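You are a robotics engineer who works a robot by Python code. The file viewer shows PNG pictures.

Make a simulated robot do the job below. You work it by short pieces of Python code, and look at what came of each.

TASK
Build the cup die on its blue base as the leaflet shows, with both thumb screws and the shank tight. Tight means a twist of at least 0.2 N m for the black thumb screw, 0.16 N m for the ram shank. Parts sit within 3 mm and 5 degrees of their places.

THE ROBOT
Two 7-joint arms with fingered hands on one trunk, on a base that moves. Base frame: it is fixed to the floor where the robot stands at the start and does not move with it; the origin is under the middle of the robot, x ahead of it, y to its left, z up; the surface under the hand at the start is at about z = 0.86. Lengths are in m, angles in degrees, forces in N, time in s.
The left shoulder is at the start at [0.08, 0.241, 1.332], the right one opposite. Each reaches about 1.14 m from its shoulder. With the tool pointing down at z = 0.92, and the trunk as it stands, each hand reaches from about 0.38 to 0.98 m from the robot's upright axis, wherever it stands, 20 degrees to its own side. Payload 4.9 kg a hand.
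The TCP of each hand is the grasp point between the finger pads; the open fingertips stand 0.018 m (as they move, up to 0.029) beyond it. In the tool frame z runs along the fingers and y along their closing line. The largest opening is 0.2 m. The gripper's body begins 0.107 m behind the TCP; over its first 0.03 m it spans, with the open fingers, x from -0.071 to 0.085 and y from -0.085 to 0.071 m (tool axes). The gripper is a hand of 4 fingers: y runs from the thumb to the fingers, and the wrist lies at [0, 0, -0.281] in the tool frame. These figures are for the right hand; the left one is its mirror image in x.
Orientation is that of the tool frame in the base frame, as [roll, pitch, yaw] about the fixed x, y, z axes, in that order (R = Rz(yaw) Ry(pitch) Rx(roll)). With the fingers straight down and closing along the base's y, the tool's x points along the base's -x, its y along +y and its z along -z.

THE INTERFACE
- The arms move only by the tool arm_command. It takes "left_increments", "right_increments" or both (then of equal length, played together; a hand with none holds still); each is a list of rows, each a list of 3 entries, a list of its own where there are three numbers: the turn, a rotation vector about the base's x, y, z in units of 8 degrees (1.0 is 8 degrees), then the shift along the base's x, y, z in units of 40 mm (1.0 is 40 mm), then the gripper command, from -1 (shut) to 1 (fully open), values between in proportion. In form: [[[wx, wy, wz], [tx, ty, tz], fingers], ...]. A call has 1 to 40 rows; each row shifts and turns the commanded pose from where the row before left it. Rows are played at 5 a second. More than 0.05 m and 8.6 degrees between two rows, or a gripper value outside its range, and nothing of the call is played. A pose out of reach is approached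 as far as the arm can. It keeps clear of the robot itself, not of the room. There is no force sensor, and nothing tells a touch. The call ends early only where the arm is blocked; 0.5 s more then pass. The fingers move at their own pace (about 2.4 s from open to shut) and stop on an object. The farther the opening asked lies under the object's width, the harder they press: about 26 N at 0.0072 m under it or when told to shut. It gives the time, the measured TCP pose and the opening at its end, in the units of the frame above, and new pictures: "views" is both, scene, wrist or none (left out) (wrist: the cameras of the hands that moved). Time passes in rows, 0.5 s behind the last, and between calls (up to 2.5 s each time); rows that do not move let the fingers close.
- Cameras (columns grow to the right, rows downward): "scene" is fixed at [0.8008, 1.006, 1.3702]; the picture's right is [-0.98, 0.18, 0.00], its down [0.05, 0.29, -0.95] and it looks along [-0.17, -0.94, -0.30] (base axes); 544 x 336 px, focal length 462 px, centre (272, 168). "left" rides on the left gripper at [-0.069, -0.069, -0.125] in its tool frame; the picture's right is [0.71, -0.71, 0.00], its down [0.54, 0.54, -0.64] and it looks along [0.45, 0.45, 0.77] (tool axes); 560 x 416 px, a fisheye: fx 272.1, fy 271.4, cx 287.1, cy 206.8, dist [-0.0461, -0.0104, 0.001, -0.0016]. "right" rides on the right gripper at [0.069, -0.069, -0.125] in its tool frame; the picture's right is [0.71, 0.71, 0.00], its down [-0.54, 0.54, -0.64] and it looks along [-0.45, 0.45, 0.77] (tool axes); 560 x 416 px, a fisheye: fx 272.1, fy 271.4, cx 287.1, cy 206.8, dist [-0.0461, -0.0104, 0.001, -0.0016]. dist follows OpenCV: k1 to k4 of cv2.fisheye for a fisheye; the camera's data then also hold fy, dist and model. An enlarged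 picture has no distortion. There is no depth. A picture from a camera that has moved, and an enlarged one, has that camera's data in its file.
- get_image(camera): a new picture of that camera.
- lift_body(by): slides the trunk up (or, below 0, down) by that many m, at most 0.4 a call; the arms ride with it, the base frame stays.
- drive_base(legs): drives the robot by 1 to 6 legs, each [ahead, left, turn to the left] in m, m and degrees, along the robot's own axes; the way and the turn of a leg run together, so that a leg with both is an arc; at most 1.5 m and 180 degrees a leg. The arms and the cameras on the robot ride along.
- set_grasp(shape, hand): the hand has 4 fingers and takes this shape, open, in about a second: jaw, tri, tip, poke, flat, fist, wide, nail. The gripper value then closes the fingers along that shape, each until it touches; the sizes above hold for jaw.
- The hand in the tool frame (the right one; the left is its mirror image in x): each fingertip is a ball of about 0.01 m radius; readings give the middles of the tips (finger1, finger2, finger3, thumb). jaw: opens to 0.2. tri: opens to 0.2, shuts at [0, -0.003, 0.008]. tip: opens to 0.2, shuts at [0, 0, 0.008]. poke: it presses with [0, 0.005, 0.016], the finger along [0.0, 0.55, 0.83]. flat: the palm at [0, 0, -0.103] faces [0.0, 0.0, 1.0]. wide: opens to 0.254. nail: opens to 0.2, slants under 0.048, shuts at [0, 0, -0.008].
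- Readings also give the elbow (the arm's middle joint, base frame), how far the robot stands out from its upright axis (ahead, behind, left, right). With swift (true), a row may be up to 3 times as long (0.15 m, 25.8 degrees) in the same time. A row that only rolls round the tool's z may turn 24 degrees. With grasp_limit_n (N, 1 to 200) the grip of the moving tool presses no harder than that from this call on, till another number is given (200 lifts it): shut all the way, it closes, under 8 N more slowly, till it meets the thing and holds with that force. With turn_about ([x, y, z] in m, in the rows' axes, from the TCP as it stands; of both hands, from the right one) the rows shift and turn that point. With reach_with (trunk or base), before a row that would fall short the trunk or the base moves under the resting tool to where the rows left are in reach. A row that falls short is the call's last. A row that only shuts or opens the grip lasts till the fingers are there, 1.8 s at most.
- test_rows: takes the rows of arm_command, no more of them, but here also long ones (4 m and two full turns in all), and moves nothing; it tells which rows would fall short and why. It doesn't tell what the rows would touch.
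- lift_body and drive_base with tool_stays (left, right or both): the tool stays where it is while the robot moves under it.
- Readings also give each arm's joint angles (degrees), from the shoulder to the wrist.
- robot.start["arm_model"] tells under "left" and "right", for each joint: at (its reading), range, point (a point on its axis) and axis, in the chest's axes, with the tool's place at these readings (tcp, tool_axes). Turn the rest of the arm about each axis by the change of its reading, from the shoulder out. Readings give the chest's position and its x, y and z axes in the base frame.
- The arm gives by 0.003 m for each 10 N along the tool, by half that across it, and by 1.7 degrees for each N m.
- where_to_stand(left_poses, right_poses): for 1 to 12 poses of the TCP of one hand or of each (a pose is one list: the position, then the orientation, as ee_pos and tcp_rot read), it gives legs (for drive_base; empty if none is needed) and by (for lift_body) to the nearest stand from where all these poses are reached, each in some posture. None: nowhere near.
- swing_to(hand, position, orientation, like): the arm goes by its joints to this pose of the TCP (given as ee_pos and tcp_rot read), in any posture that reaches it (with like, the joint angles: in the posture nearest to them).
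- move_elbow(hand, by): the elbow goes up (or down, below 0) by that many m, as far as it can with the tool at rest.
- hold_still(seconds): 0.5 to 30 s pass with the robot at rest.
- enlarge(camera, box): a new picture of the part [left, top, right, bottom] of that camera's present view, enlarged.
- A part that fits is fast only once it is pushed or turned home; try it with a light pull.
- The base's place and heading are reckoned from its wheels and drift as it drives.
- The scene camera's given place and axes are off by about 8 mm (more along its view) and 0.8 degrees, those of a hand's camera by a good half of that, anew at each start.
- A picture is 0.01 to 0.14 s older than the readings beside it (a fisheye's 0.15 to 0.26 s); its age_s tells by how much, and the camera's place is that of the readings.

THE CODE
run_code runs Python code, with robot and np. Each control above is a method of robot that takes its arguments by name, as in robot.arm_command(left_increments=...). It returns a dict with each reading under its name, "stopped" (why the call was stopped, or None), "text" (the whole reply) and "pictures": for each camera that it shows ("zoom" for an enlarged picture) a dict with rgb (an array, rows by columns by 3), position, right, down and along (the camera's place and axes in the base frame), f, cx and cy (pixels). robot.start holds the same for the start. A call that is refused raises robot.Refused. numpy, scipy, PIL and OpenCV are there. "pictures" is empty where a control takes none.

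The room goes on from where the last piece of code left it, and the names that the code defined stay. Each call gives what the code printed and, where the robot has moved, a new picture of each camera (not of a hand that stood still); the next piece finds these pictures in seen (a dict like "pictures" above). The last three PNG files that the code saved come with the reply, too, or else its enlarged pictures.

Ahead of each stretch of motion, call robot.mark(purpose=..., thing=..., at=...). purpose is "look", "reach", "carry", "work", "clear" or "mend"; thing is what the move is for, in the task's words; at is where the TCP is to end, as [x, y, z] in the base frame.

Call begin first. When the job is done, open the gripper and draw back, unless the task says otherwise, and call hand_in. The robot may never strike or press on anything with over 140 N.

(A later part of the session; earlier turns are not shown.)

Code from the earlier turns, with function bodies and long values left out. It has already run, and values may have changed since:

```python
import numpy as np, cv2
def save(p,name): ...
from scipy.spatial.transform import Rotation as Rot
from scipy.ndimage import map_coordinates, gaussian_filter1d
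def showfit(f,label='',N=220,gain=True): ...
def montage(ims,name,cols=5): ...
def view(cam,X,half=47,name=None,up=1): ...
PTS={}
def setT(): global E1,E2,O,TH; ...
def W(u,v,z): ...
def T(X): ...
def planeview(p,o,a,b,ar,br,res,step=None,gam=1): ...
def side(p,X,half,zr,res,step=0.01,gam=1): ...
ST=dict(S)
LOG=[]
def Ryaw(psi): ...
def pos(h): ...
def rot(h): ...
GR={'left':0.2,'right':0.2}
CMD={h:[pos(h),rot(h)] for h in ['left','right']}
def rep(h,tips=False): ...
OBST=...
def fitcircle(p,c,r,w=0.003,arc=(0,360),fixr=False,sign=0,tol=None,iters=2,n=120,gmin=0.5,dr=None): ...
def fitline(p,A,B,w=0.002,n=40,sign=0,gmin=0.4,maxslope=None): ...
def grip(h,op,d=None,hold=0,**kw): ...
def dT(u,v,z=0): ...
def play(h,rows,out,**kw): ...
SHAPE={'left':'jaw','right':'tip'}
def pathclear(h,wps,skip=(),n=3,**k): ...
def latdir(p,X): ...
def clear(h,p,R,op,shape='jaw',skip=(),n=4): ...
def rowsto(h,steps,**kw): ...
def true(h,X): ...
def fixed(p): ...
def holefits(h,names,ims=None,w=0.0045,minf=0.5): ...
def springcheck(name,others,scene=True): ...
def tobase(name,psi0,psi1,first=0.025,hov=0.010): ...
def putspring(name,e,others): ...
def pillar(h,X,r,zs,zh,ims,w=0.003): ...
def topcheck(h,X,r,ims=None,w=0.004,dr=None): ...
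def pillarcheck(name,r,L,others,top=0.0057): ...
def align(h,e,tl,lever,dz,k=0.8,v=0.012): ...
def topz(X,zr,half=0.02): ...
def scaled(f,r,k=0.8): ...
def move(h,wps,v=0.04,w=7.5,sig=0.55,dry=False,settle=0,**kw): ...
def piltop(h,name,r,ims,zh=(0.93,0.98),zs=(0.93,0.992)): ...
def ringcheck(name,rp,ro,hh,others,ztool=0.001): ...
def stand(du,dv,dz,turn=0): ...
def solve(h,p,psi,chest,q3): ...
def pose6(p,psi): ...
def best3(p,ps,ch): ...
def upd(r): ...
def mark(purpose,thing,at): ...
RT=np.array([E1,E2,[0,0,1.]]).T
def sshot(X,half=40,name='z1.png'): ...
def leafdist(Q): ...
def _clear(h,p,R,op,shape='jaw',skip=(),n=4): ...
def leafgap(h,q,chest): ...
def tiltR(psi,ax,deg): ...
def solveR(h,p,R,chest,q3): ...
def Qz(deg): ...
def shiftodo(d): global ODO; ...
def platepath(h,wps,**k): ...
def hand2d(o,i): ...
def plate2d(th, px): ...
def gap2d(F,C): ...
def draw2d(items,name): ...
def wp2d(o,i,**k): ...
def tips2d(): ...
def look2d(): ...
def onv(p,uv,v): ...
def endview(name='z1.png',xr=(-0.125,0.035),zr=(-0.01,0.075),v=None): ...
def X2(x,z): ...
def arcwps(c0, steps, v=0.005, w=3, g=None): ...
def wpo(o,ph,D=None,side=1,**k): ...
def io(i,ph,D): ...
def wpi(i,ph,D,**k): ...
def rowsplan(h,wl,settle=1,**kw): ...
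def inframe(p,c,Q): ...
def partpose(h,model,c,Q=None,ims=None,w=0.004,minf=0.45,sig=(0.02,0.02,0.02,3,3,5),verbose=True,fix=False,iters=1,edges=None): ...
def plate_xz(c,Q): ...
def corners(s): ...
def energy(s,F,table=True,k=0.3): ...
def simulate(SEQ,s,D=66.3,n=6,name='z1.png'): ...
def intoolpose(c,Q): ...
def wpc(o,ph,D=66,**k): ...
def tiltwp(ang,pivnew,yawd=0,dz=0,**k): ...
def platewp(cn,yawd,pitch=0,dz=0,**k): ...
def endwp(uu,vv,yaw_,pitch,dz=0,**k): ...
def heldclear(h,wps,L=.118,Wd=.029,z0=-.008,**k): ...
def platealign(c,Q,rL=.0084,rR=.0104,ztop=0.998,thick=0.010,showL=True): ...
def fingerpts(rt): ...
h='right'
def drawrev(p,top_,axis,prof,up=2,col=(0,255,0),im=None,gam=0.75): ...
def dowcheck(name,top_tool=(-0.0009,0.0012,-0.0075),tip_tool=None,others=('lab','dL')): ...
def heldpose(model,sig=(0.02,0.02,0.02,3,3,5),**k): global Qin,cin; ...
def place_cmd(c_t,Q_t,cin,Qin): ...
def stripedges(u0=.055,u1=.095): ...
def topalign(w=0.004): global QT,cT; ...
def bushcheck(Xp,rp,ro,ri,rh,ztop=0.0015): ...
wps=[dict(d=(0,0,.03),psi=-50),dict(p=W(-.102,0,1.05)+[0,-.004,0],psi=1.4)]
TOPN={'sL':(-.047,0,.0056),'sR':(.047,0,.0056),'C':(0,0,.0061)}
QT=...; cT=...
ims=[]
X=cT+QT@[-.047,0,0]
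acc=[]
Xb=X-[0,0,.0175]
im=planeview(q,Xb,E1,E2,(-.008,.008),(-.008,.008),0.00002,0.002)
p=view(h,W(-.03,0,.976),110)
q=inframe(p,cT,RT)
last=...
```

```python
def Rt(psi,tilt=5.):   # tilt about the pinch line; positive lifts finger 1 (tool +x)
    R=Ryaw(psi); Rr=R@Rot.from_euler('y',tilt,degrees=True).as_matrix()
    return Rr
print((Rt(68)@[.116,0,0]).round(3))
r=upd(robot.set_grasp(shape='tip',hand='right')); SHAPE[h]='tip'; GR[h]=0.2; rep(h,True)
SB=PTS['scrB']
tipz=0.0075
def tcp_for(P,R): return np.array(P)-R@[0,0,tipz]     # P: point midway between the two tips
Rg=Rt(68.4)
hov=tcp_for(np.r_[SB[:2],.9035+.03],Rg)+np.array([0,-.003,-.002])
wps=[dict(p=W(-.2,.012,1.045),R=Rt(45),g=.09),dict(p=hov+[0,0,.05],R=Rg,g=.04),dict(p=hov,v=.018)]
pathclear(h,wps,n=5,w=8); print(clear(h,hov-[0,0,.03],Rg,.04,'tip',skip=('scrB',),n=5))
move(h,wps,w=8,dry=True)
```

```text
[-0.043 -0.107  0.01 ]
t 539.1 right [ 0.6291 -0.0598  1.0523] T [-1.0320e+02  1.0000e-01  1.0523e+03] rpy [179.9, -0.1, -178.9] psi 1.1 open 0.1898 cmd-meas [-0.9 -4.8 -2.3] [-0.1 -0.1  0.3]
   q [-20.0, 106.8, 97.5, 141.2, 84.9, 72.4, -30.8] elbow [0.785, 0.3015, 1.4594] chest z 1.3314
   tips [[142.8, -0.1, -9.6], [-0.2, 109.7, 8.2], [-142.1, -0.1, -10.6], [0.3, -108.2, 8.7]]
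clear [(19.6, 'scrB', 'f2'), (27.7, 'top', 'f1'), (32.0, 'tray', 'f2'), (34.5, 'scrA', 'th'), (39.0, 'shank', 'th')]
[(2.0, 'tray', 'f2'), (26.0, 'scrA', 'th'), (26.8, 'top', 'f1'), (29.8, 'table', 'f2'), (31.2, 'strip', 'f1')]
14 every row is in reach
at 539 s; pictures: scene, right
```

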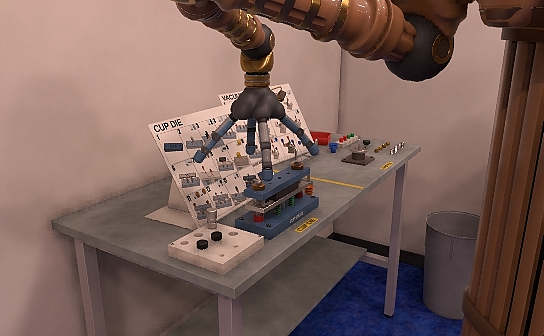

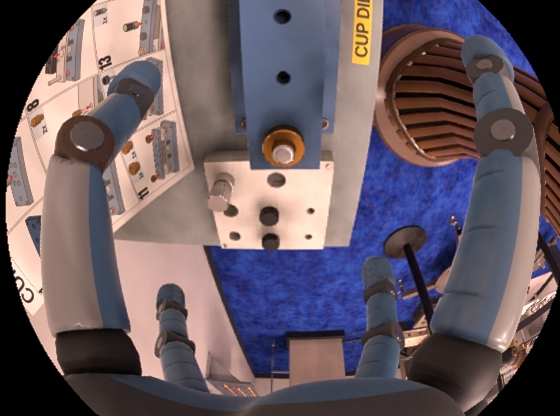

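```python
move(h,wps,w=8,sig=.55,settle=2); rep(h,True)
def tipmid(): 
    tp=np.array(ST['right_fingertips']); return pos(h)+rot(h)@((tp[1]+tp[3])/2)
print('tip mid',(T(tipmid())*1e3).round(2))
ims=[]; fs_=topcheck(h,SB,.0126,ims,0.005,dr=0.0006); montage(ims,'z1.png')
X=PTS['scrA']; ps=view('scene',X-[0,0,.008],10); save(side(ps,X,0.02,(0.876,0.916),0.00005,0.002,0.55),'z2.png')
```

```text
t 542.9 right [0.7418 0.0327 0.94  ] T [-247.9   17.8  940. ] rpy [179.8, -5.1, -111.8] psi 68.2 open 0.0398 cmd-meas [ 0.3 -6.3 -1. ] [ 0.02 -0.22  0.22]
   q [-37.6, 98.9, 112.5, 132.5, 97.1, 62.9, -72.7] elbow [0.7441, 0.4353, 1.3824] chest z 1.3307
   tips [[140.9, -0.1, -8.8], [-0.1, 29.3, 7.9], [-142.1, -0.1, -10.6], [0.1, -29.9, 7.4]]
tip mid [-247.38   18.33  932.38]
top [-244.62   21.12  906.  ] dia 24.87 0.66 tool [ 1.25 -1.96 34.24]
at 543 s; pictures: scene, right, z1.png, z2.png
```

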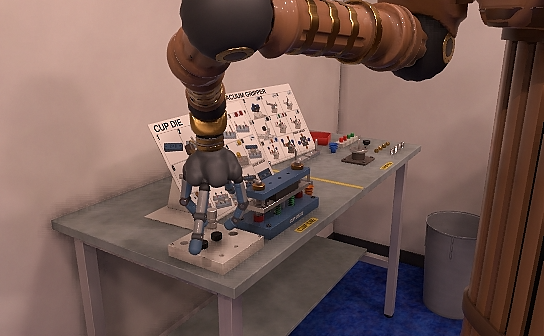

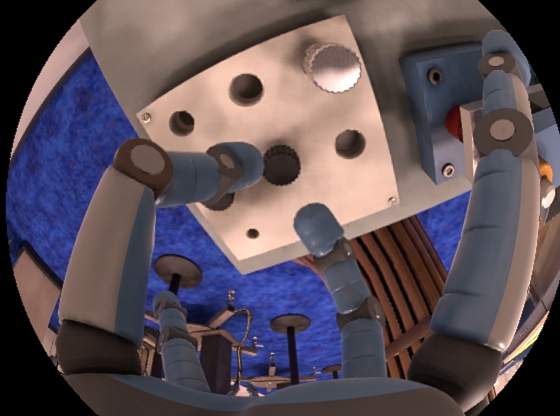

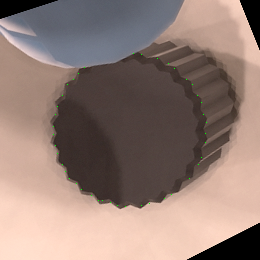

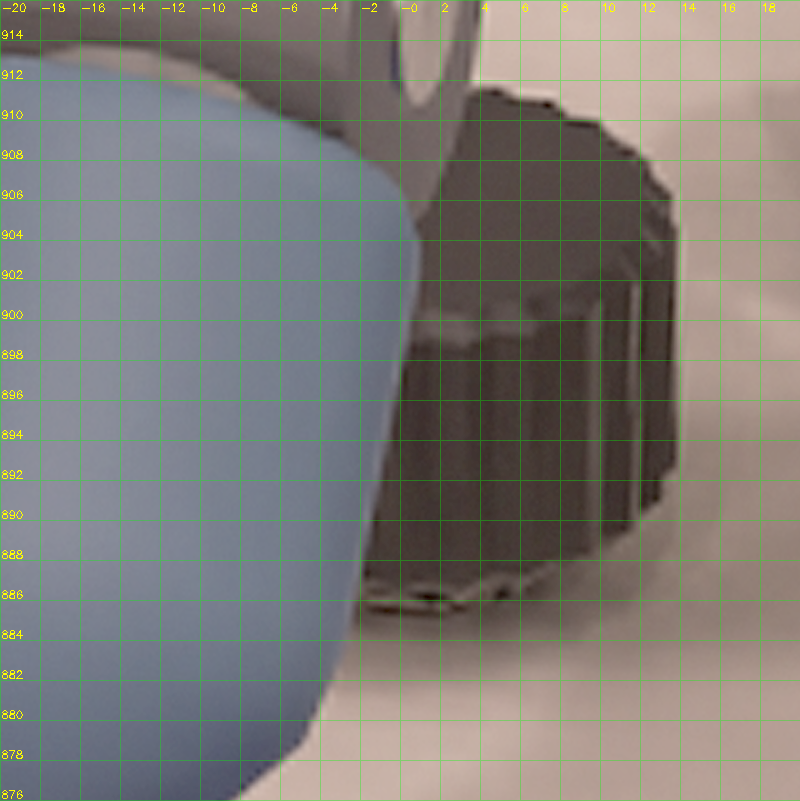

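```python
move(h,[dict(d=dT(.0018,.0018,-.014),v=.012),dict(d=(0,0,-.0148),v=.008)],sig=.45,settle=2); rep(h,True)
print('tip mid',(T(tipmid())*1e3).round(2))
ims=[]; fs_=topcheck(h,fs_['c'],.0126,ims,0.004,dr=0.0005); montage(ims,'z1.png')
print('tip mid - head (tool)',(rot(h).T@(tipmid()-fs_['c'])*1e3).round(2))
ps=view('scene',SB-[0,0,.004],16); save(side(ps,SB,0.04,(0.875,0.925),0.00008,0.002,0.55),'z2.png')
```

```text
t 544.5 right [0.7437 0.0298 0.912 ] T [-247.1   21.2  912. ] rpy [179.8, -5.1, -111.8] psi 68.2 open 0.0399 cmd-meas [-1.5 -6.  -1.8] [ 0.02 -0.22  0.22]
   q [-36.3, 96.3, 115.4, 131.0, 100.7, 62.1, -73.5] elbow [0.7522, 0.427, 1.3578] chest z 1.3307
   tips [[145.7, -0.3, -12.7], [0.2, 30.1, 7.7], [-142.1, -0.1, -10.6], [0.1, -29.9, 7.4]]
tip mid [-246.32   21.38  904.49]
top [-245.56   21.85  906.  ] dia 25.04 0.68 tool [ 1.15 -0.05  6.13]
tip mid - head (tool) [-1.    0.15  1.42]
at 545 s; pictures: scene, right, z1.png, z2.png
```

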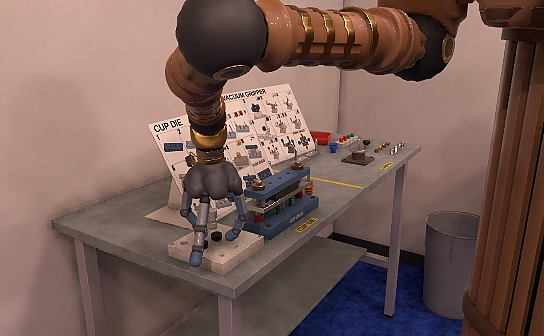

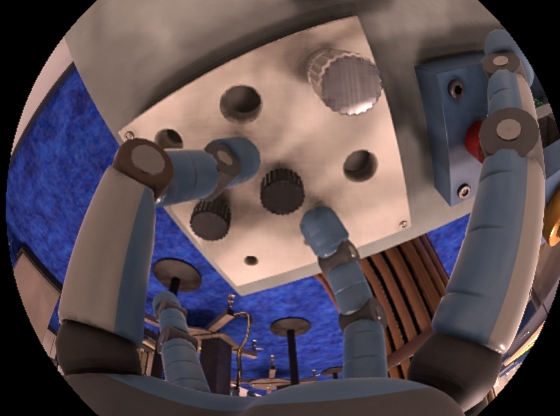

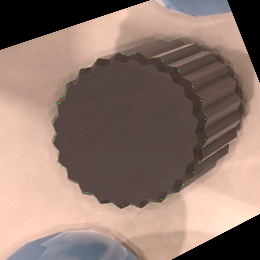

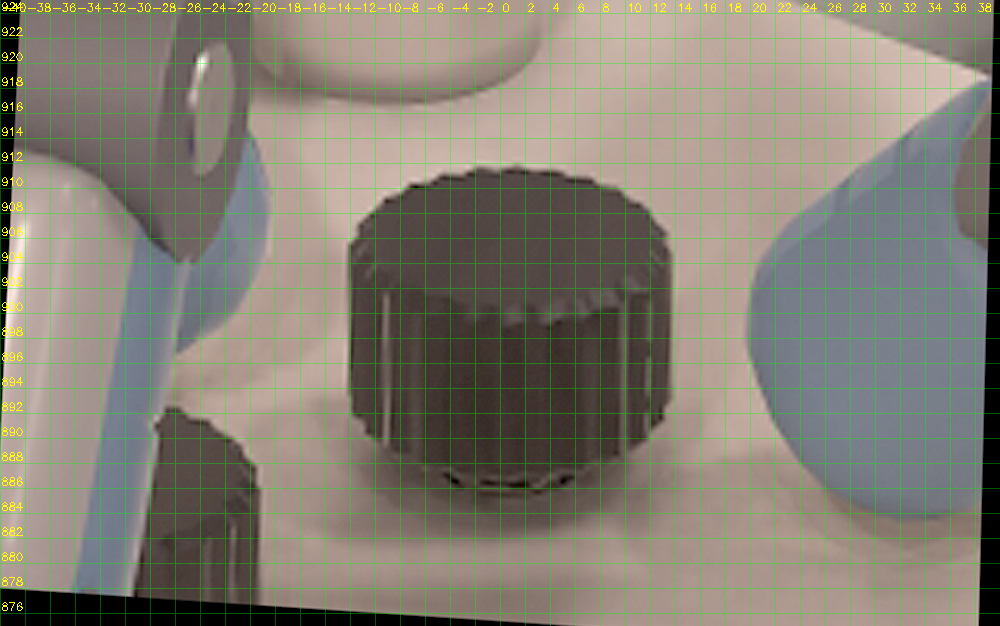

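```python
r=grip(h,0.010,d=dT(.0008,.0003,-.0013),hold=1,grasp_limit_n=12); rep(h,True)
assert 0.017<ST['right_opening']<0.03
OBST.pop('scrB',None)
mark('carry','black thumb screw',W(-.047,0,1.008))
move(h,[dict(d=(0,0,.02),v=.007),dict(d=(0,0,.03),v=.012)],sig=.4,settle=1); rep(h,True)
print('tip mid',(T(tipmid())*1e3).round(2))
X=tipmid(); ps=view('scene',X-[0,0,.02],20); save(side(ps,X,0.035,(0.9,0.975),0.00008,0.002,0.55),'z2.png')
save(view(h,X-[0,0,.015],55),'z1.png')
```

```text
t 546.2 right [0.7431 0.0273 0.9105] T [-244.9   22.5  910.5] rpy [179.8, -5.1, -111.8] psi 68.2 open 0.0231 cmd-meas [-1.3 -4.3 -1.6] [ 0.02 -0.22  0.22]
   q [-36.2, 96.2, 115.5, 131.0, 100.9, 62.1, -73.7] elbow [0.7498, 0.4258, 1.3615] chest z 1.3307
   tips [[127.2, 0.7, 0.6], [0.1, 19.8, 7.4], [-127.1, 0.0, 1.2], [-0.3, -20.6, 7.2]]
t 548.0 right [0.7429 0.0272 0.9605] T [-244.7   22.4  960.5] rpy [179.8, -5.1, -111.8] psi 68.2 open 0.0231 cmd-meas [-1.1 -4.2 -1.6] [ 0.02 -0.22  0.22]
   q [-37.7, 100.3, 109.9, 133.2, 94.4, 63.8, -72.6] elbow [0.7415, 0.432, 1.3956] chest z 1.3307
   tips [[116.6, -0.5, 6.3], [0.1, 19.8, 7.4], [-114.7, -0.1, 6.5], [-0.3, -20.6, 7.2]]
tip mid [-244.32   22.96  953.22]
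at 548 s; pictures: scene, right, z2.png, z1.png
```

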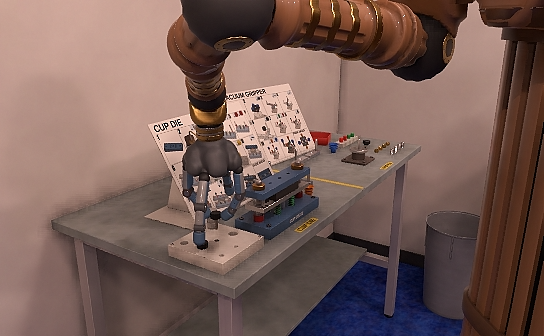

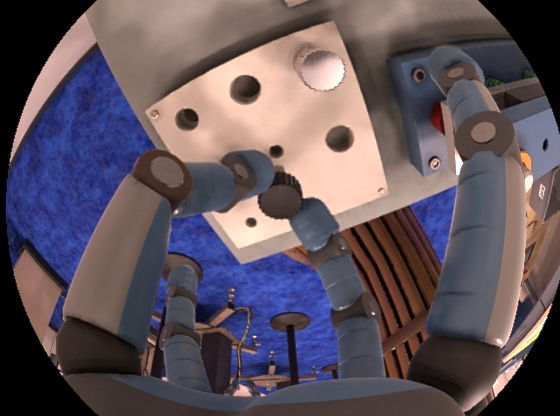

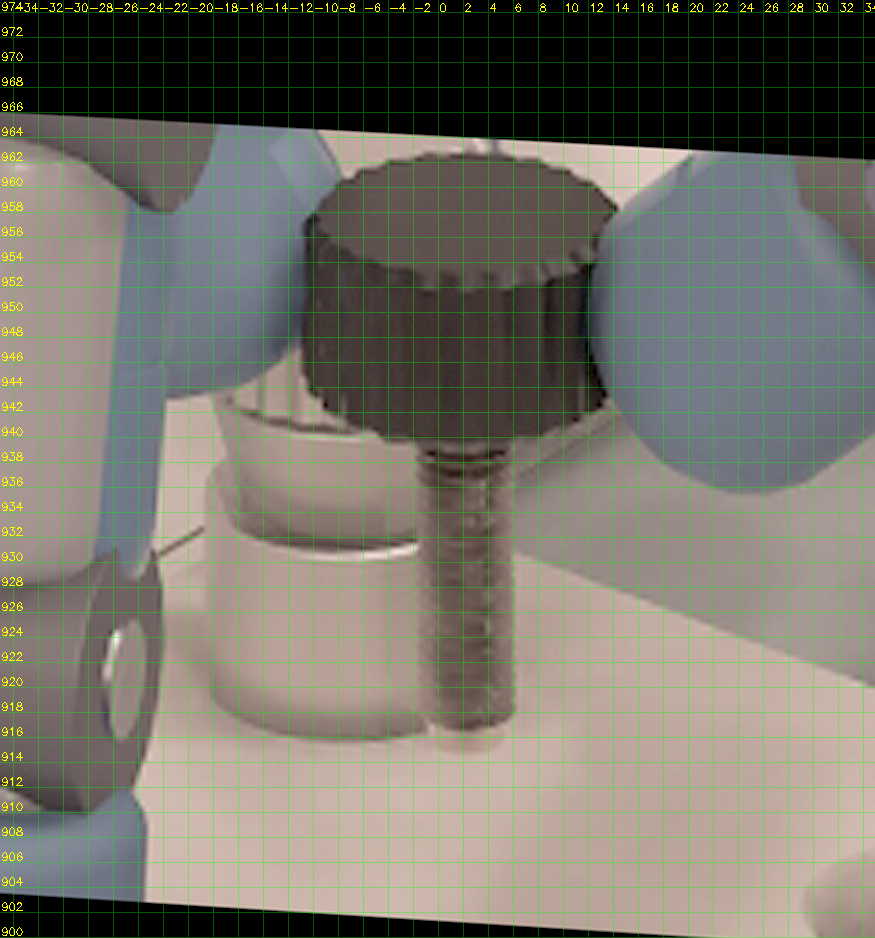

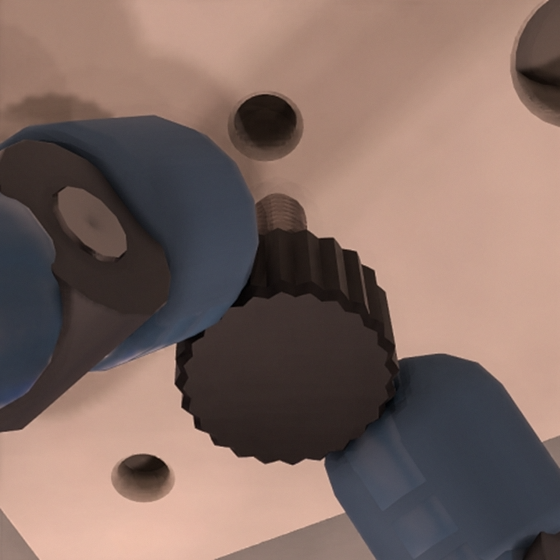

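```python
R1=Rt(99.4)
dd=np.array([-.0005,-.0048,-.0017])
tg=tcp_for(W(-.0488,-.0003,1.018),R1)+dd
wps=[dict(p=W(-.235,.02,1.03),R=Rt(75)),dict(p=W(-.16,.01,1.06),R=Rt(90)),dict(p=W(-.065,.001,1.06),R=R1),dict(p=tg+[0,0,.018]),dict(p=tg,v=.009)]
GR[h]=.021; pathclear(h,wps,n=5,v=.03,sig=.6); GR[h]=.010
heldclear(h,wps,L=.004,Wd=.004,z0=-.045,v=.03,sig=.6)
move(h,wps,v=.03,sig=.6,settle=2); rep(h,True)
print('tip mid',(T(tipmid())*1e3).round(2))
X=W(-.047,0,0); ps=view('scene',W(-.047,0,.997),20); save(side(ps,X,0.035,(0.965,1.03),0.00008,0.002,0.55),'z2.png')
save(view(h,tipmid()-[0,0,.02],45),'z1.png')
```

```text
clear [(24.9, 'pilL', 'th'), (25.9, 'bushL', 'th'), (29.3, 'top', 'f2'), (43.1, 'shank', 'th'), (47.3, 'block', 'f2')]
held [('top', 2.8), ('pilL', 17.0), ('block', 20.8), ('bushL', 25.4), ('dowL', 31.4)]
t 551.2 right [ 0.5916 -0.0993  1.0246] T [-4.8700e+01  2.0000e-01  1.0246e+03] rpy [179.7, -5.3, -81.0] psi 99.0 open 0.0231 cmd-meas [-0.9 -3.8 -0.8] [ 0.34 -0.25  0.43]
   q [-13.8, 104.1, 100.6, 143.8, 94.0, 68.9, -139.3] elbow [0.8, 0.2579, 1.4287] chest z 1.3282
   tips [[115.4, 0.4, 6.0], [0.1, 19.8, 7.4], [-114.7, -0.1, 6.5], [-0.3, -20.6, 7.2]]
tip mid [-4.86700e+01  8.80000e-01  1.01732e+03]
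at 551 s; pictures: scene, right, z2.png, z1.png
```

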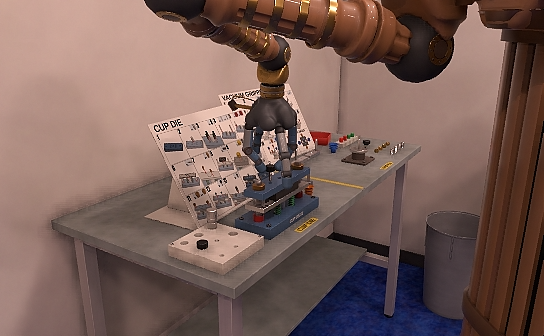

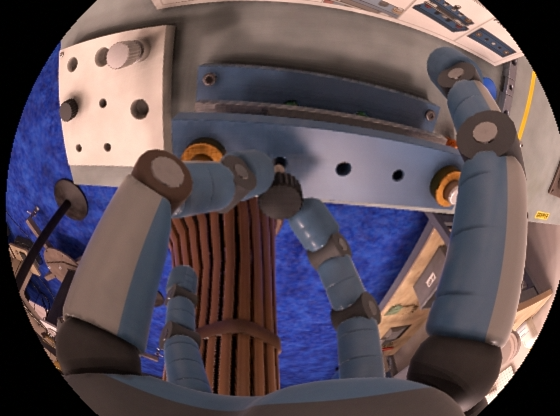

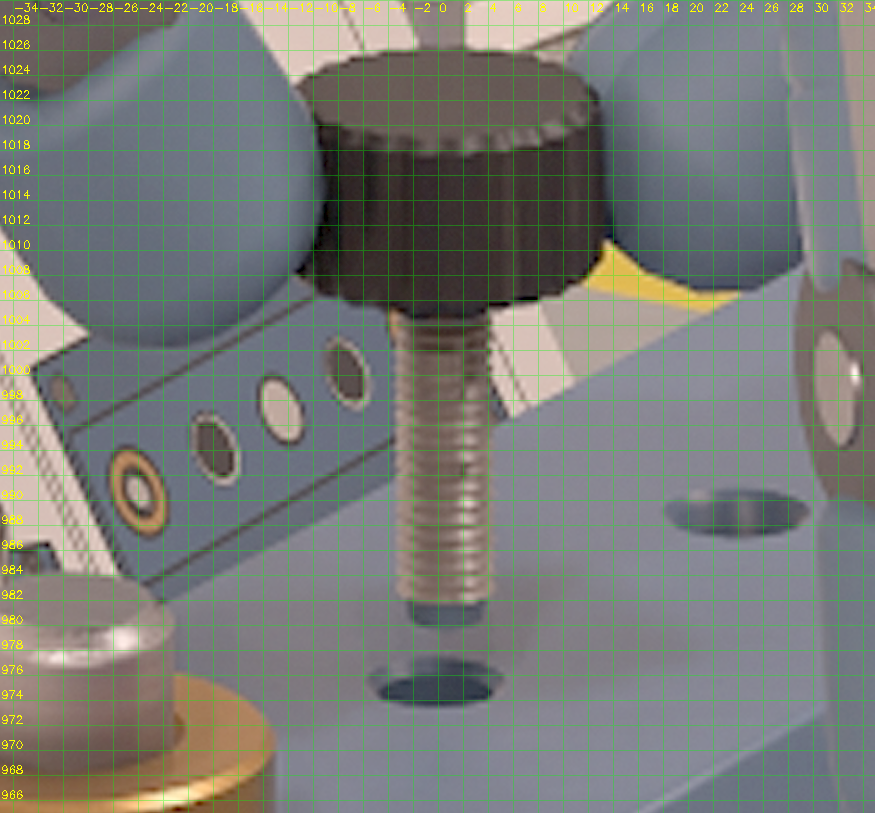

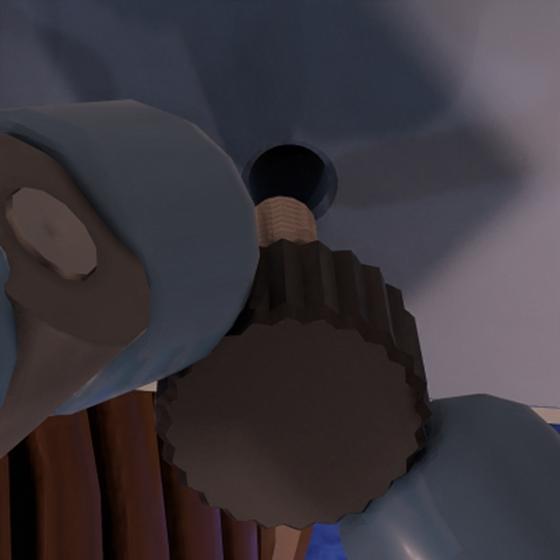

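```python
rowsto(h,[(dT(.0005,.001,-.003),.01)]+[((0,0,-z),.01) for z in(.003,.004,.005,.005,.003,.002)]+[((0,0,0),.01)]*2); rep(h,True)
def headz(Xs,z0,name='z2.png',show=True,r=.0124):
    X=np.r_[Xs[:2],z0]; ps=view('scene',X-[0,0,.005],12)
    if show: save(side(ps,X,0.03,(0.966,1.006),0.00006,0.002,0.55),name)
    return ps
SL=W(-.047,0,0); headz(SL,.997)
print('tip mid',(T(tipmid())*1e3).round(2))
save(view(h,tipmid(),45),'z1.png')
```

```text
t 553.1 right [ 0.5913 -0.099   1.001 ] T [-4.870e+01 -2.000e-01  1.001e+03] rpy [179.7, -5.4, -81.0] psi 99.0 open 0.0231 cmd-meas [-0.2 -5.1 -2.2] [ 0.44 -0.23  0.43]
   q [-13.0, 102.0, 104.4, 143.3, 98.4, 68.3, -140.3] elbow [0.8044, 0.2505, 1.4111] chest z 1.3282
   tips [[115.4, 0.4, 6.0], [0.1, 19.8, 7.4], [-114.7, -0.1, 6.5], [-0.3, -20.6, 7.2]]
tip mid [-4.8670e+01  4.6000e-01  9.9372e+02]
at 553 s; pictures: scene, right, z2.png, z1.png
```

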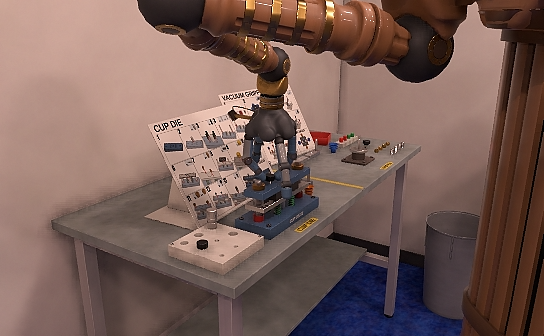

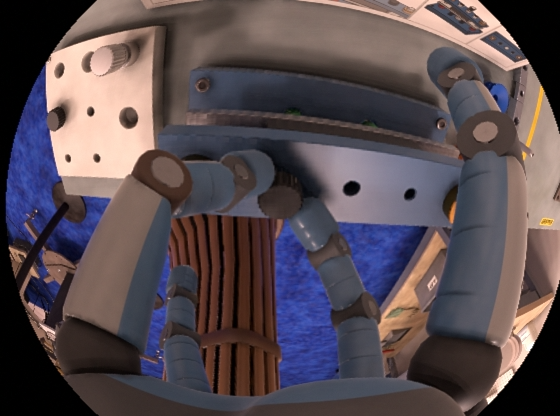

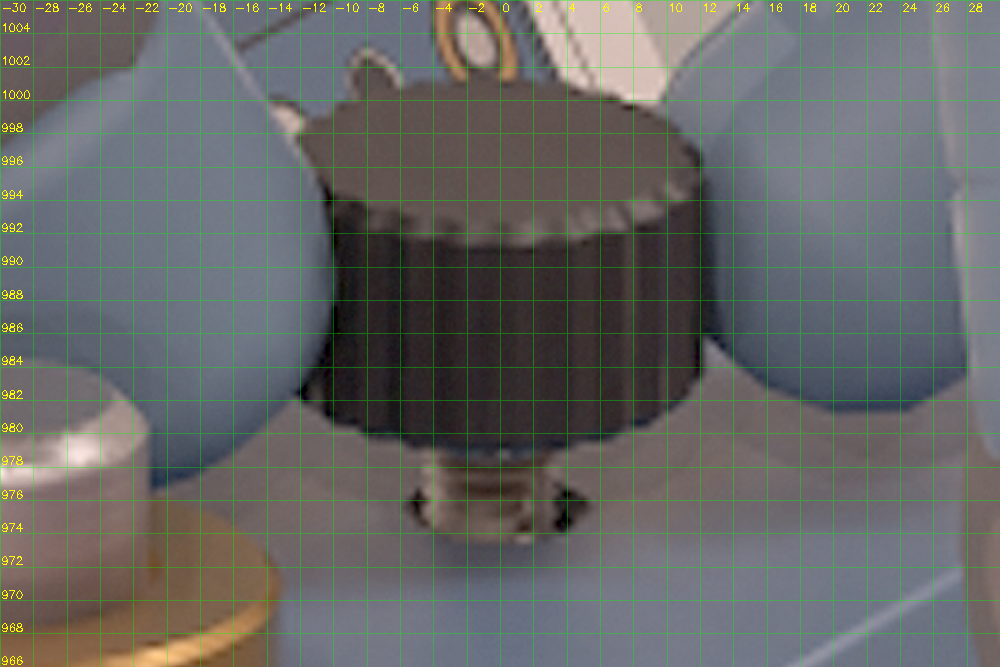

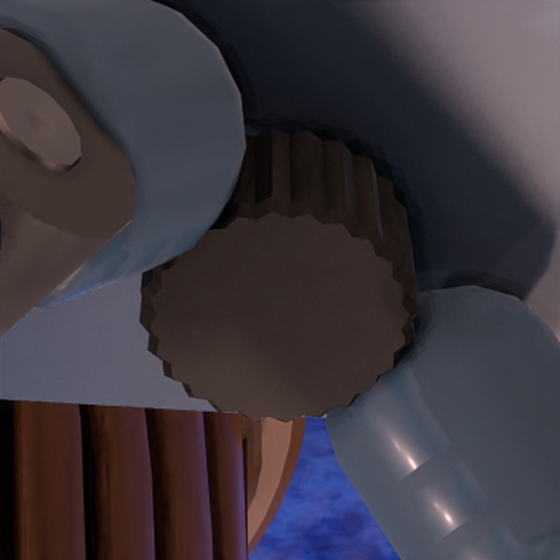

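```python
def appz(X,r_,w=0.004,dr=0.0006,half=9,ims=None):
    ps=view('scene',X,half); f=fitcircle(ps,X,r_,w,dr=dr)
    if f is None: return None
    P=ps['position']; d=f['c']-P; t=np.linalg.norm((X-P)[:2])/np.linalg.norm(d[:2]); Y=P+d*t
    if ims is not None: ims.append(showfit(f,'%.2f'%f['frac'],220))
    return Y[2],(Y-X)@latdir(ps,X),f['frac']
def headh(S,z0,ims=None,ref=(0,0,.0061)):
    a=appz(np.r_[S[:2],z0],.0120,0.008,0.0007,10,ims); b=appz(W(ref[0],ref[1],.9755),ref[2],0.005,0.0005,7,ims)
    print('head z %.2f lat %.2f (%.2f) | ref z %.2f lat %.2f (%.2f) | rel %.2f'%(a[0]*1e3,a[1]*1e3,a[2],b[0]*1e3,b[1]*1e3,b[2],(a[0]-b[0])*1e3)); return a[0]
ims=[]; zh=headh(SL,.997,ims)
rowsto(h,[((0,0,-.0012),.01),((0,0,-.001),.01),((0,0,0),.01)]); rep(h,True)
zh=headh(SL,zh,ims); montage(ims,'z1.png'); headz(SL,.997)
```

```text
head z 997.40 lat -0.65 (0.32) | ref z 975.26 lat -3.44 (0.19) | rel 22.14
t 553.9 right [ 0.5924 -0.0989  0.9983] T [-4.960e+01  5.000e-01  9.983e+02] rpy [179.7, -5.4, -81.0] psi 99.0 open 0.0225 cmd-meas [-1.3 -5.2 -1.7] [ 0.44 -0.23  0.43]
   q [-13.0, 101.9, 104.6, 143.3, 98.7, 68.3, -140.4] elbow [0.8058, 0.2516, 1.4115] chest z 1.3282
   tips [[115.4, 0.4, 6.0], [0.1, 17.1, 6.0], [-114.7, -0.1, 6.5], [-0.1, -17.1, 6.1]]
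head z 997.68 lat -4.80 (0.14) | ref z 975.70 lat -2.82 (0.17) | rel 21.98
at 554 s; pictures: scene, z1.png, z2.png
```

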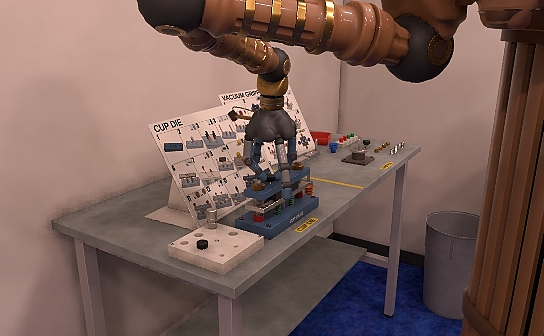

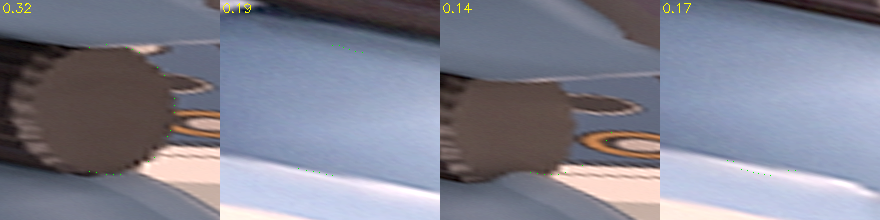

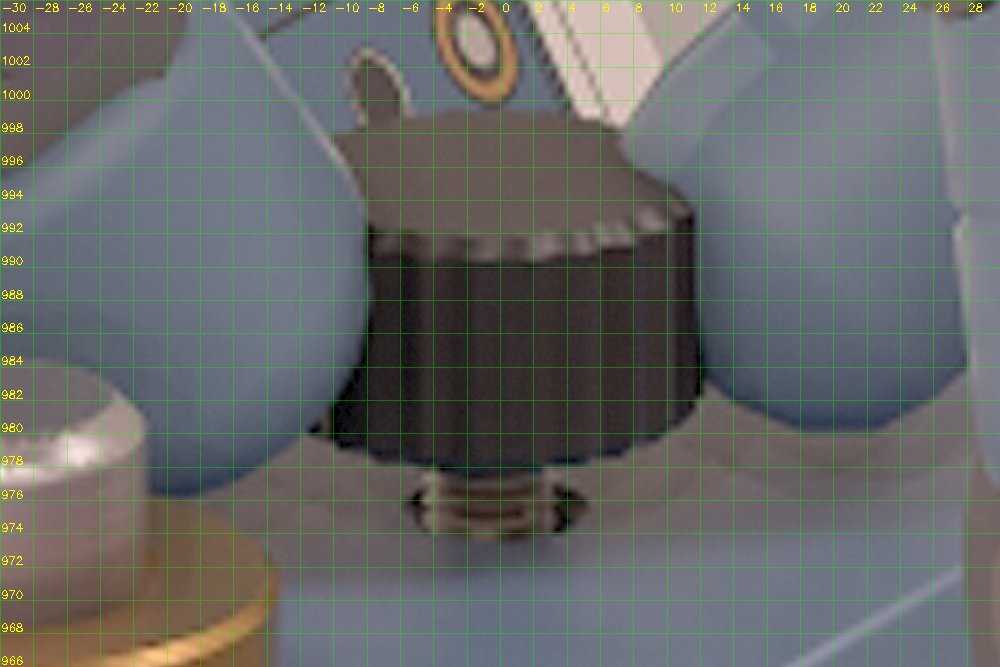

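```python
mark('work','black thumb screw',pos(h))
def turnrows(P,psi0,psi1,n,g,dz=0.,tilt=5.,ease=True,dxy=(0,0,0)):
    # P: commanded point between the tips; gives way points for a turn about the upright through it
    s=np.arange(1,n+1)/n
    if ease: s=0.65*s+0.35*(0.5-0.5*np.cos(np.pi*s))
    o=[]
    for x in s:
        R=Rt(psi0+(psi1-psi0)*x,tilt); o.append(dict(p=tcp_for(P+np.array([0,0,dz*x])+np.array(dxy)*x,R),R=R,g=g))
    return o
def cmdmid(): return CMD[h][0]+CMD[h][1]@[0,0,tipz]
wl=turnrows(cmdmid(),99.4,-6.6,15,.010,-.0005)
rowsplan(h,wl,settle=2); rep(h,True); print('tip mid',(T(tipmid())*1e3).round(2))
headz(SL,.995); save(view(h,tipmid(),45),'z1.png')
```

```text
t 557.5 right [ 0.5918 -0.1     0.998 ] T [-4.84e+01  8.00e-01  9.98e+02] rpy [179.8, -5.1, 173.4] psi -6.6 open 0.0218 cmd-meas [ 0.  -4.8 -1.9] [-0.21 -0.08  0.02]
   q [-10.6, 103.3, 105.4, 137.3, 87.3, 67.7, -27.2] elbow [0.8029, 0.2341, 1.4229] chest z 1.3283
   tips [[115.4, 0.4, 6.0], [-0.4, 16.0, 6.2], [-114.7, -0.1, 6.5], [-0.1, -17.1, 6.1]]
tip mid [-4.7760e+01  9.1000e-01  9.9185e+02]
at 557 s; pictures: scene, right, z2.png, z1.png
```

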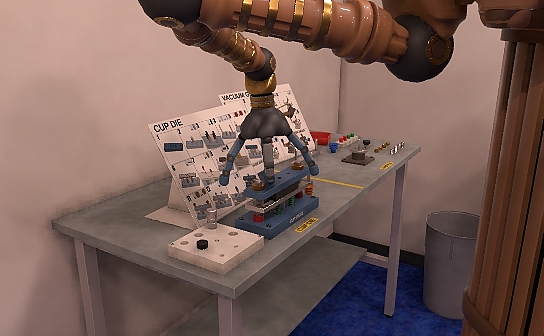

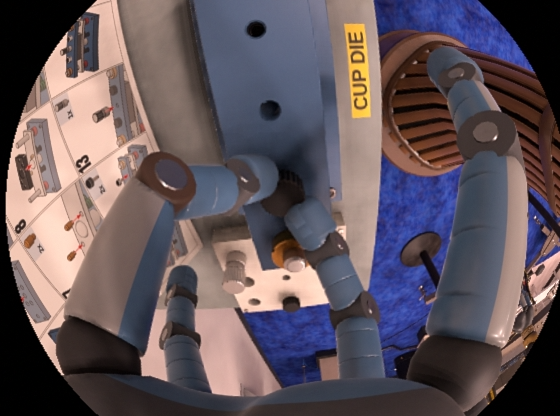

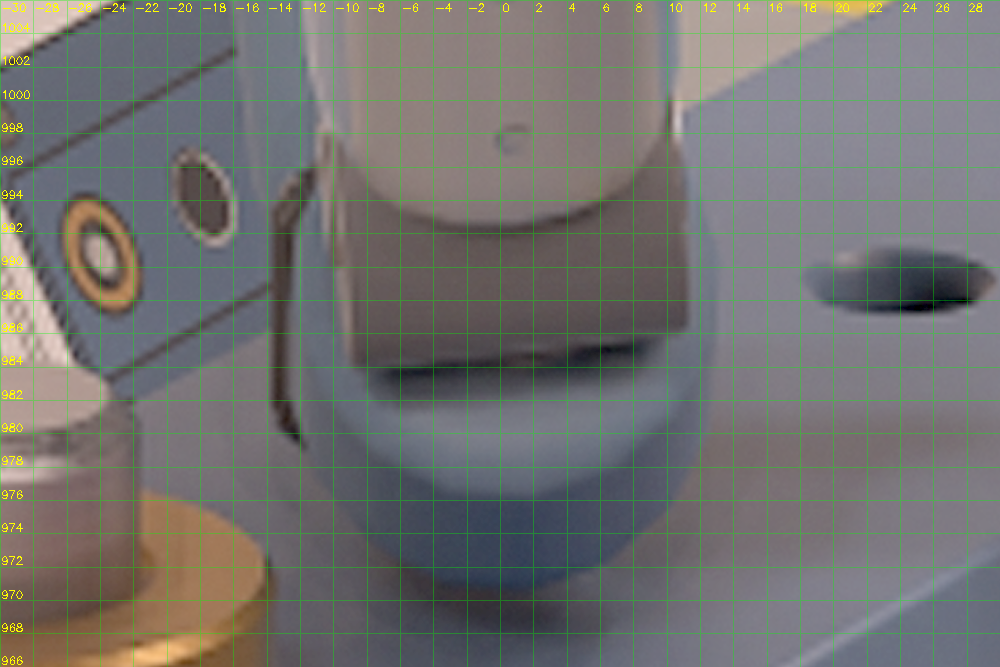

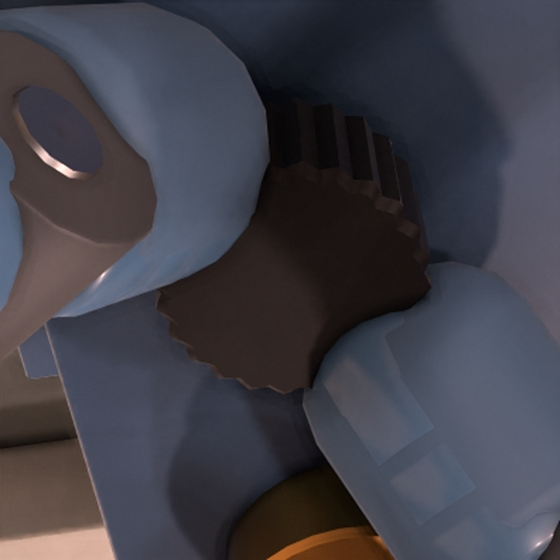

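```python
def swing(psi0,psi1,g,n=6,dz=0.,tilt=5.,dxy=(0,0,0),settle=0):
    return rowsplan(h,turnrows(cmdmid(),psi0,psi1,n,g,dz,tilt,dxy=dxy),settle=settle,swift=True)
grip(h,0.034)
swing(-6.6,99.4,0.034,settle=2); rep(h,True); print('tip mid',(T(tipmid())*1e3).round(2))
headz(SL,.995); save(view(h,tipmid(),45),'z1.png')
```

```text
t 560.8 right [ 0.5914 -0.0998  0.9995] T [-4.820e+01  4.000e-01  9.995e+02] rpy [179.8, -5.0, -80.4] psi 99.6 open 0.0347 cmd-meas [-0.3 -4.3 -3.4] [ 0.03 -0.2  -0.18]
   q [-12.3, 102.1, 105.1, 143.1, 98.8, 68.1, -141.3] elbow [0.8042, 0.247, 1.4134] chest z 1.3299
   tips [[146.1, -0.2, -12.9], [-0.2, 26.9, 7.8], [-143.0, 0.4, -11.9], [0.5, -26.2, 8.4]]
tip mid [-4.7420e+01  8.6000e-01  9.9145e+02]
at 561 s; pictures: scene, right, z2.png, z1.png
```

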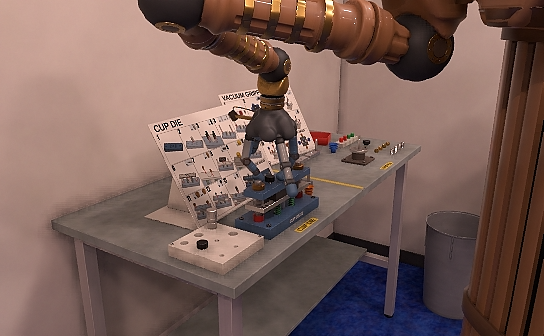

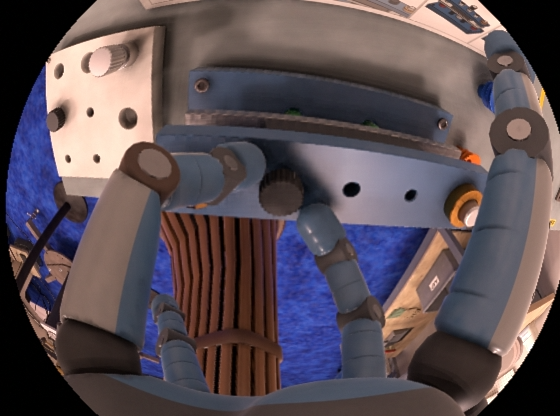

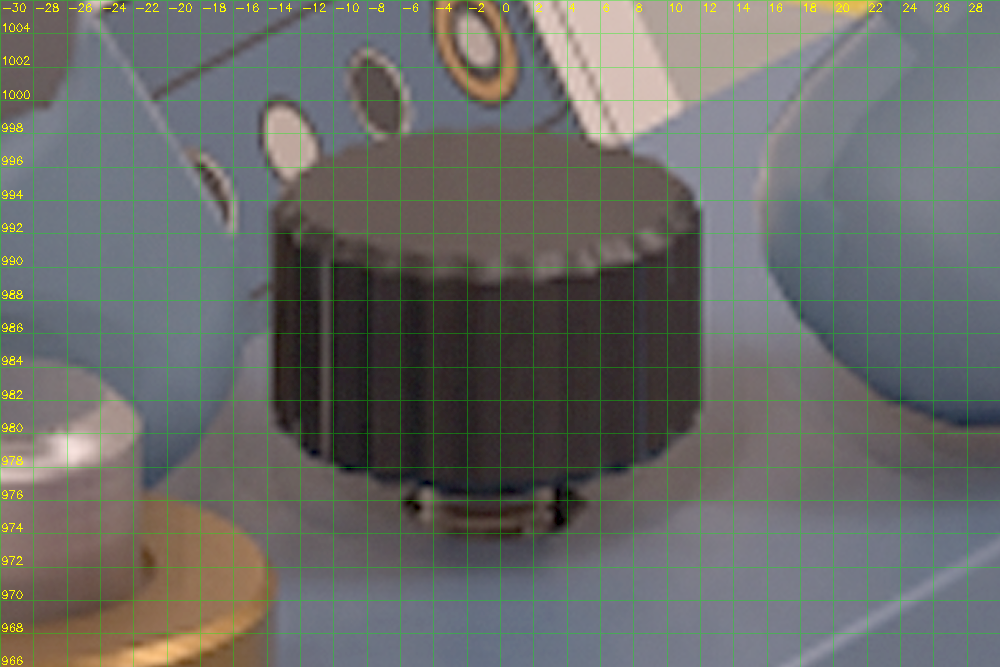

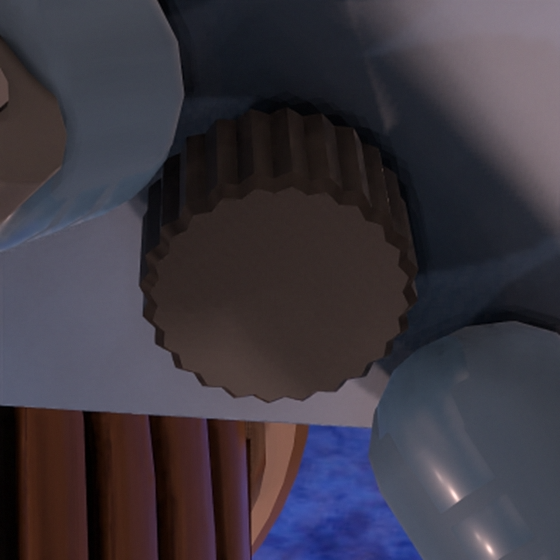

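```python
def headprof(S,name='z2.png',lat0=None):
    X=np.r_[S[:2],.99]; ps=view('scene',X-[0,0,.004],12); res=0.00006; zr=(0.966,1.006)
    im=side(ps,X,0.03,zr,res,None).astype(float).mean(2)
    z=zr[1]-np.arange(im.shape[0])*res; la=-0.03+np.arange(im.shape[1])*res
    row=im[np.argmin(abs(z-.9835))-10:np.argmin(abs(z-.9835))+10].mean(0); dark=row<0.55*np.percentile(row,85); i=np.where(dark&(abs(la)<.018))[0]; c=(la[i[0]]+la[i[-1]])/2
    col=im[:,abs(la-c)<.004].mean(1); g=np.gradient(gaussian_filter1d(col,3))
    m=(z>.978)&(z<.996); j=np.where(m)[0][np.argmin(g[m])]
    save(side(ps,X,0.03,zr,res,0.002,0.55),name)
    print('head lat %.2f width %.1f near top edge %.2f -> top %.2f'%(c*1e3,(la[i[-1]]-la[i[0]])*1e3,z[j]*1e3,z[j]*1e3+5.0)); return z[j]+.005
from scipy.ndimage import gaussian_filter1d
headprof(SL)
def cycle(psiA,psiB,gc=.012,go=.034,n=8,nb=6,dz=0.,tilt=5.,dxy=(0,0,0),N=1,lim=8,settle=2):
    wl=[]; P=cmdmid()
    for k in range(N):
        R=Rt(psiA,tilt); wl.append(dict(p=tcp_for(P,R),R=R,g=gc))
        wl+=turnrows(P,psiA,psiB,n,gc,dz,tilt); P=P+[0,0,dz]
        wl.append(dict(wl[-1],g=go))
        wl+=turnrows(P,psiB,psiA,nb,go,0,tilt,dxy=dxy if k==0 else (0,0,0)); P=P+(np.array(dxy) if k==0 else 0)
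    rows=[];out=[]; p,R=CMD[h]
    for w_ in wl+[wl[-1]]*settle:
        rv=np.degrees(Rot.from_matrix(w_['R']@R.T).as_rotvec())/8; d=(w_['p']-p)/0.04
        rv[abs(rv)<1e-6]=0; d[abs(d)<1e-6]=0
        rows.append([rv.tolist(),d.tolist(),float(w_['g']/0.1-1)]); p,R=w_['p'],w_['R']; out.append((p,R,w_['g']))
    assert len(rows)<=40
    return play(h,rows,out,swift=True,grasp_limit_n=lim)
t0=ST['time']; cycle(99.4,-6.6,N=2); rep(h,True); print('dt',ST['time']-t0,'tip mid',(T(tipmid())*1e3).round(2))
headprof(SL); save(view(h,tipmid(),45),'z1.png')
```

```text
head lat -0.81 width 25.7 near top edge 989.38 -> top 994.38
t 570.5 right [ 0.5917 -0.0999  0.9998] T [-4.840e+01  7.000e-01  9.998e+02] rpy [179.8, -4.9, -80.8] psi 99.2 open 0.0325 cmd-meas [-0.6 -4.2 -3.7] [-0.07 -0.21  0.22]
   q [-12.0, 103.2, 105.4, 143.0, 98.2, 67.1, -140.9] elbow [0.8025, 0.2455, 1.4211] chest z 1.3301
   tips [[138.6, -0.8, -6.5], [0.0, 25.2, 8.4], [-146.8, 0.9, -13.4], [-0.6, -26.8, 8.6]]
dt 9.700000000000045 tip mid [-48.72   1.49 991.3 ]
head lat -0.93 width 25.6 near top edge 988.60 -> top 993.60
at 571 s; pictures: scene, z2.png, z1.png
```

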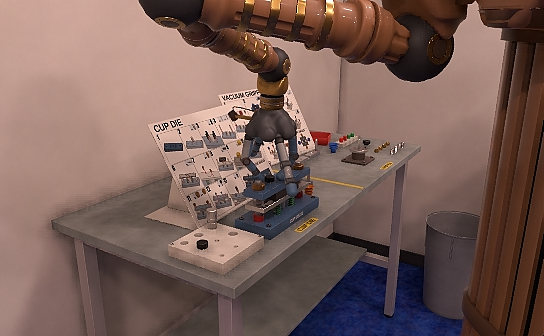

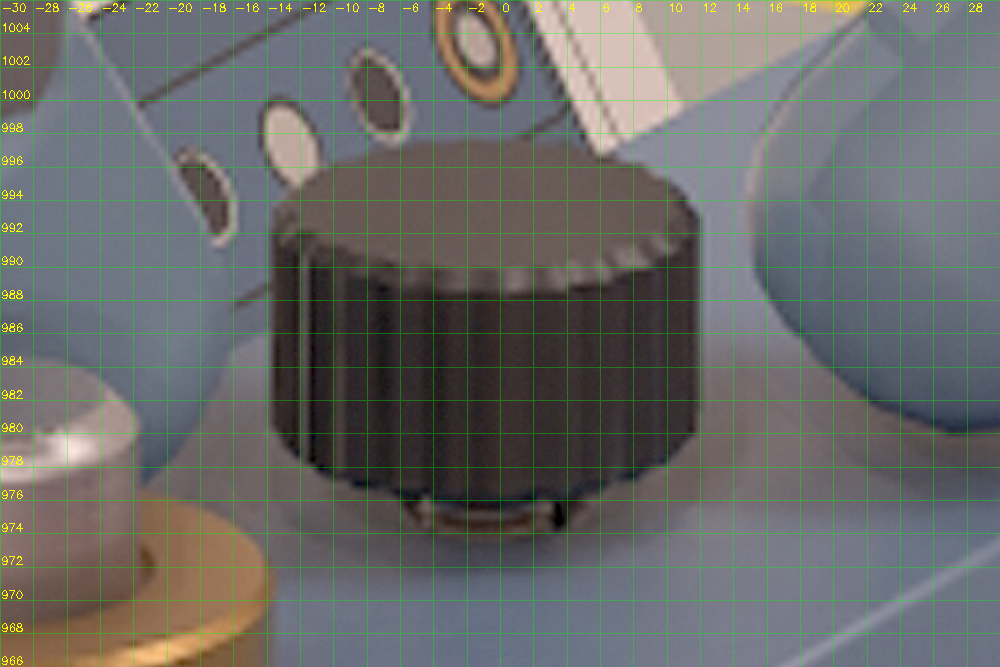

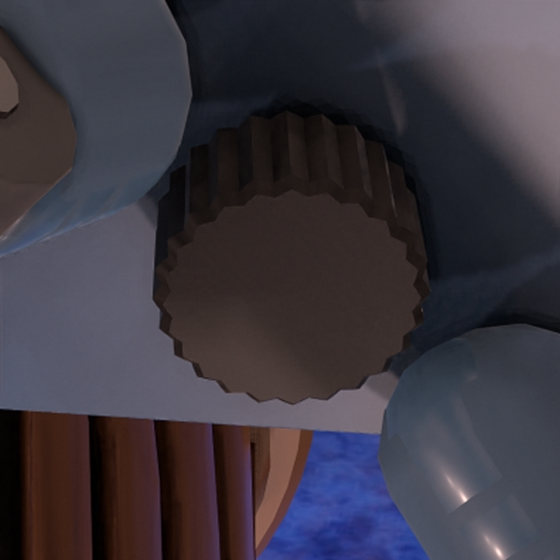

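```python
for i in range(2):
    cycle(99.4,-6.6,N=2,dz=-.0002 if i==0 else 0); rep(h,True); print('tip mid',(T(tipmid())*1e3).round(2)); headprof(SL)
save(view(h,tipmid(),45),'z1.png')
```

```text
t 580.2 right [ 0.5913 -0.1002  0.9992] T [-4.790e+01  6.000e-01  9.992e+02] rpy [179.6, -5.1, -80.5] psi 99.5 open 0.0329 cmd-meas [-0.2 -3.9 -3.5] [ 0.16 -0.38 -0.06]
   q [-12.1, 103.7, 105.6, 143.1, 98.1, 66.3, -141.2] elbow [0.8036, 0.2454, 1.4254] chest z 1.3282
   tips [[146.2, 0.1, -13.0], [-0.1, 26.4, 8.1], [-146.8, 0.9, -13.4], [-0.3, -26.7, 9.0]]
tip mid [-47.61   1.11 990.67]
head lat -0.81 width 25.7 near top edge 987.94 -> top 992.94
t 589.4 right [ 0.5917 -0.1003  0.9994] T [-48.1   1.  999.4] rpy [180.0, -5.2, -80.5] psi 99.5 open 0.0336 cmd-meas [-0.6 -3.8 -3.7] [ 0.2   0.03 -0.1 ]
   q [-11.7, 104.5, 106.1, 143.3, 98.4, 65.6, -141.7] elbow [0.8013, 0.2424, 1.4302] chest z 1.3286
   tips [[146.2, 0.1, -13.0], [-0.1, 26.4, 8.1], [-143.0, 0.3, -10.9], [-0.1, -26.1, 8.0]]
tip mid [-47.58   1.38 991.37]
head lat -0.87 width 25.6 near top edge 987.22 -> top 992.22
at 589 s; pictures: scene, z2.png, z1.png
```

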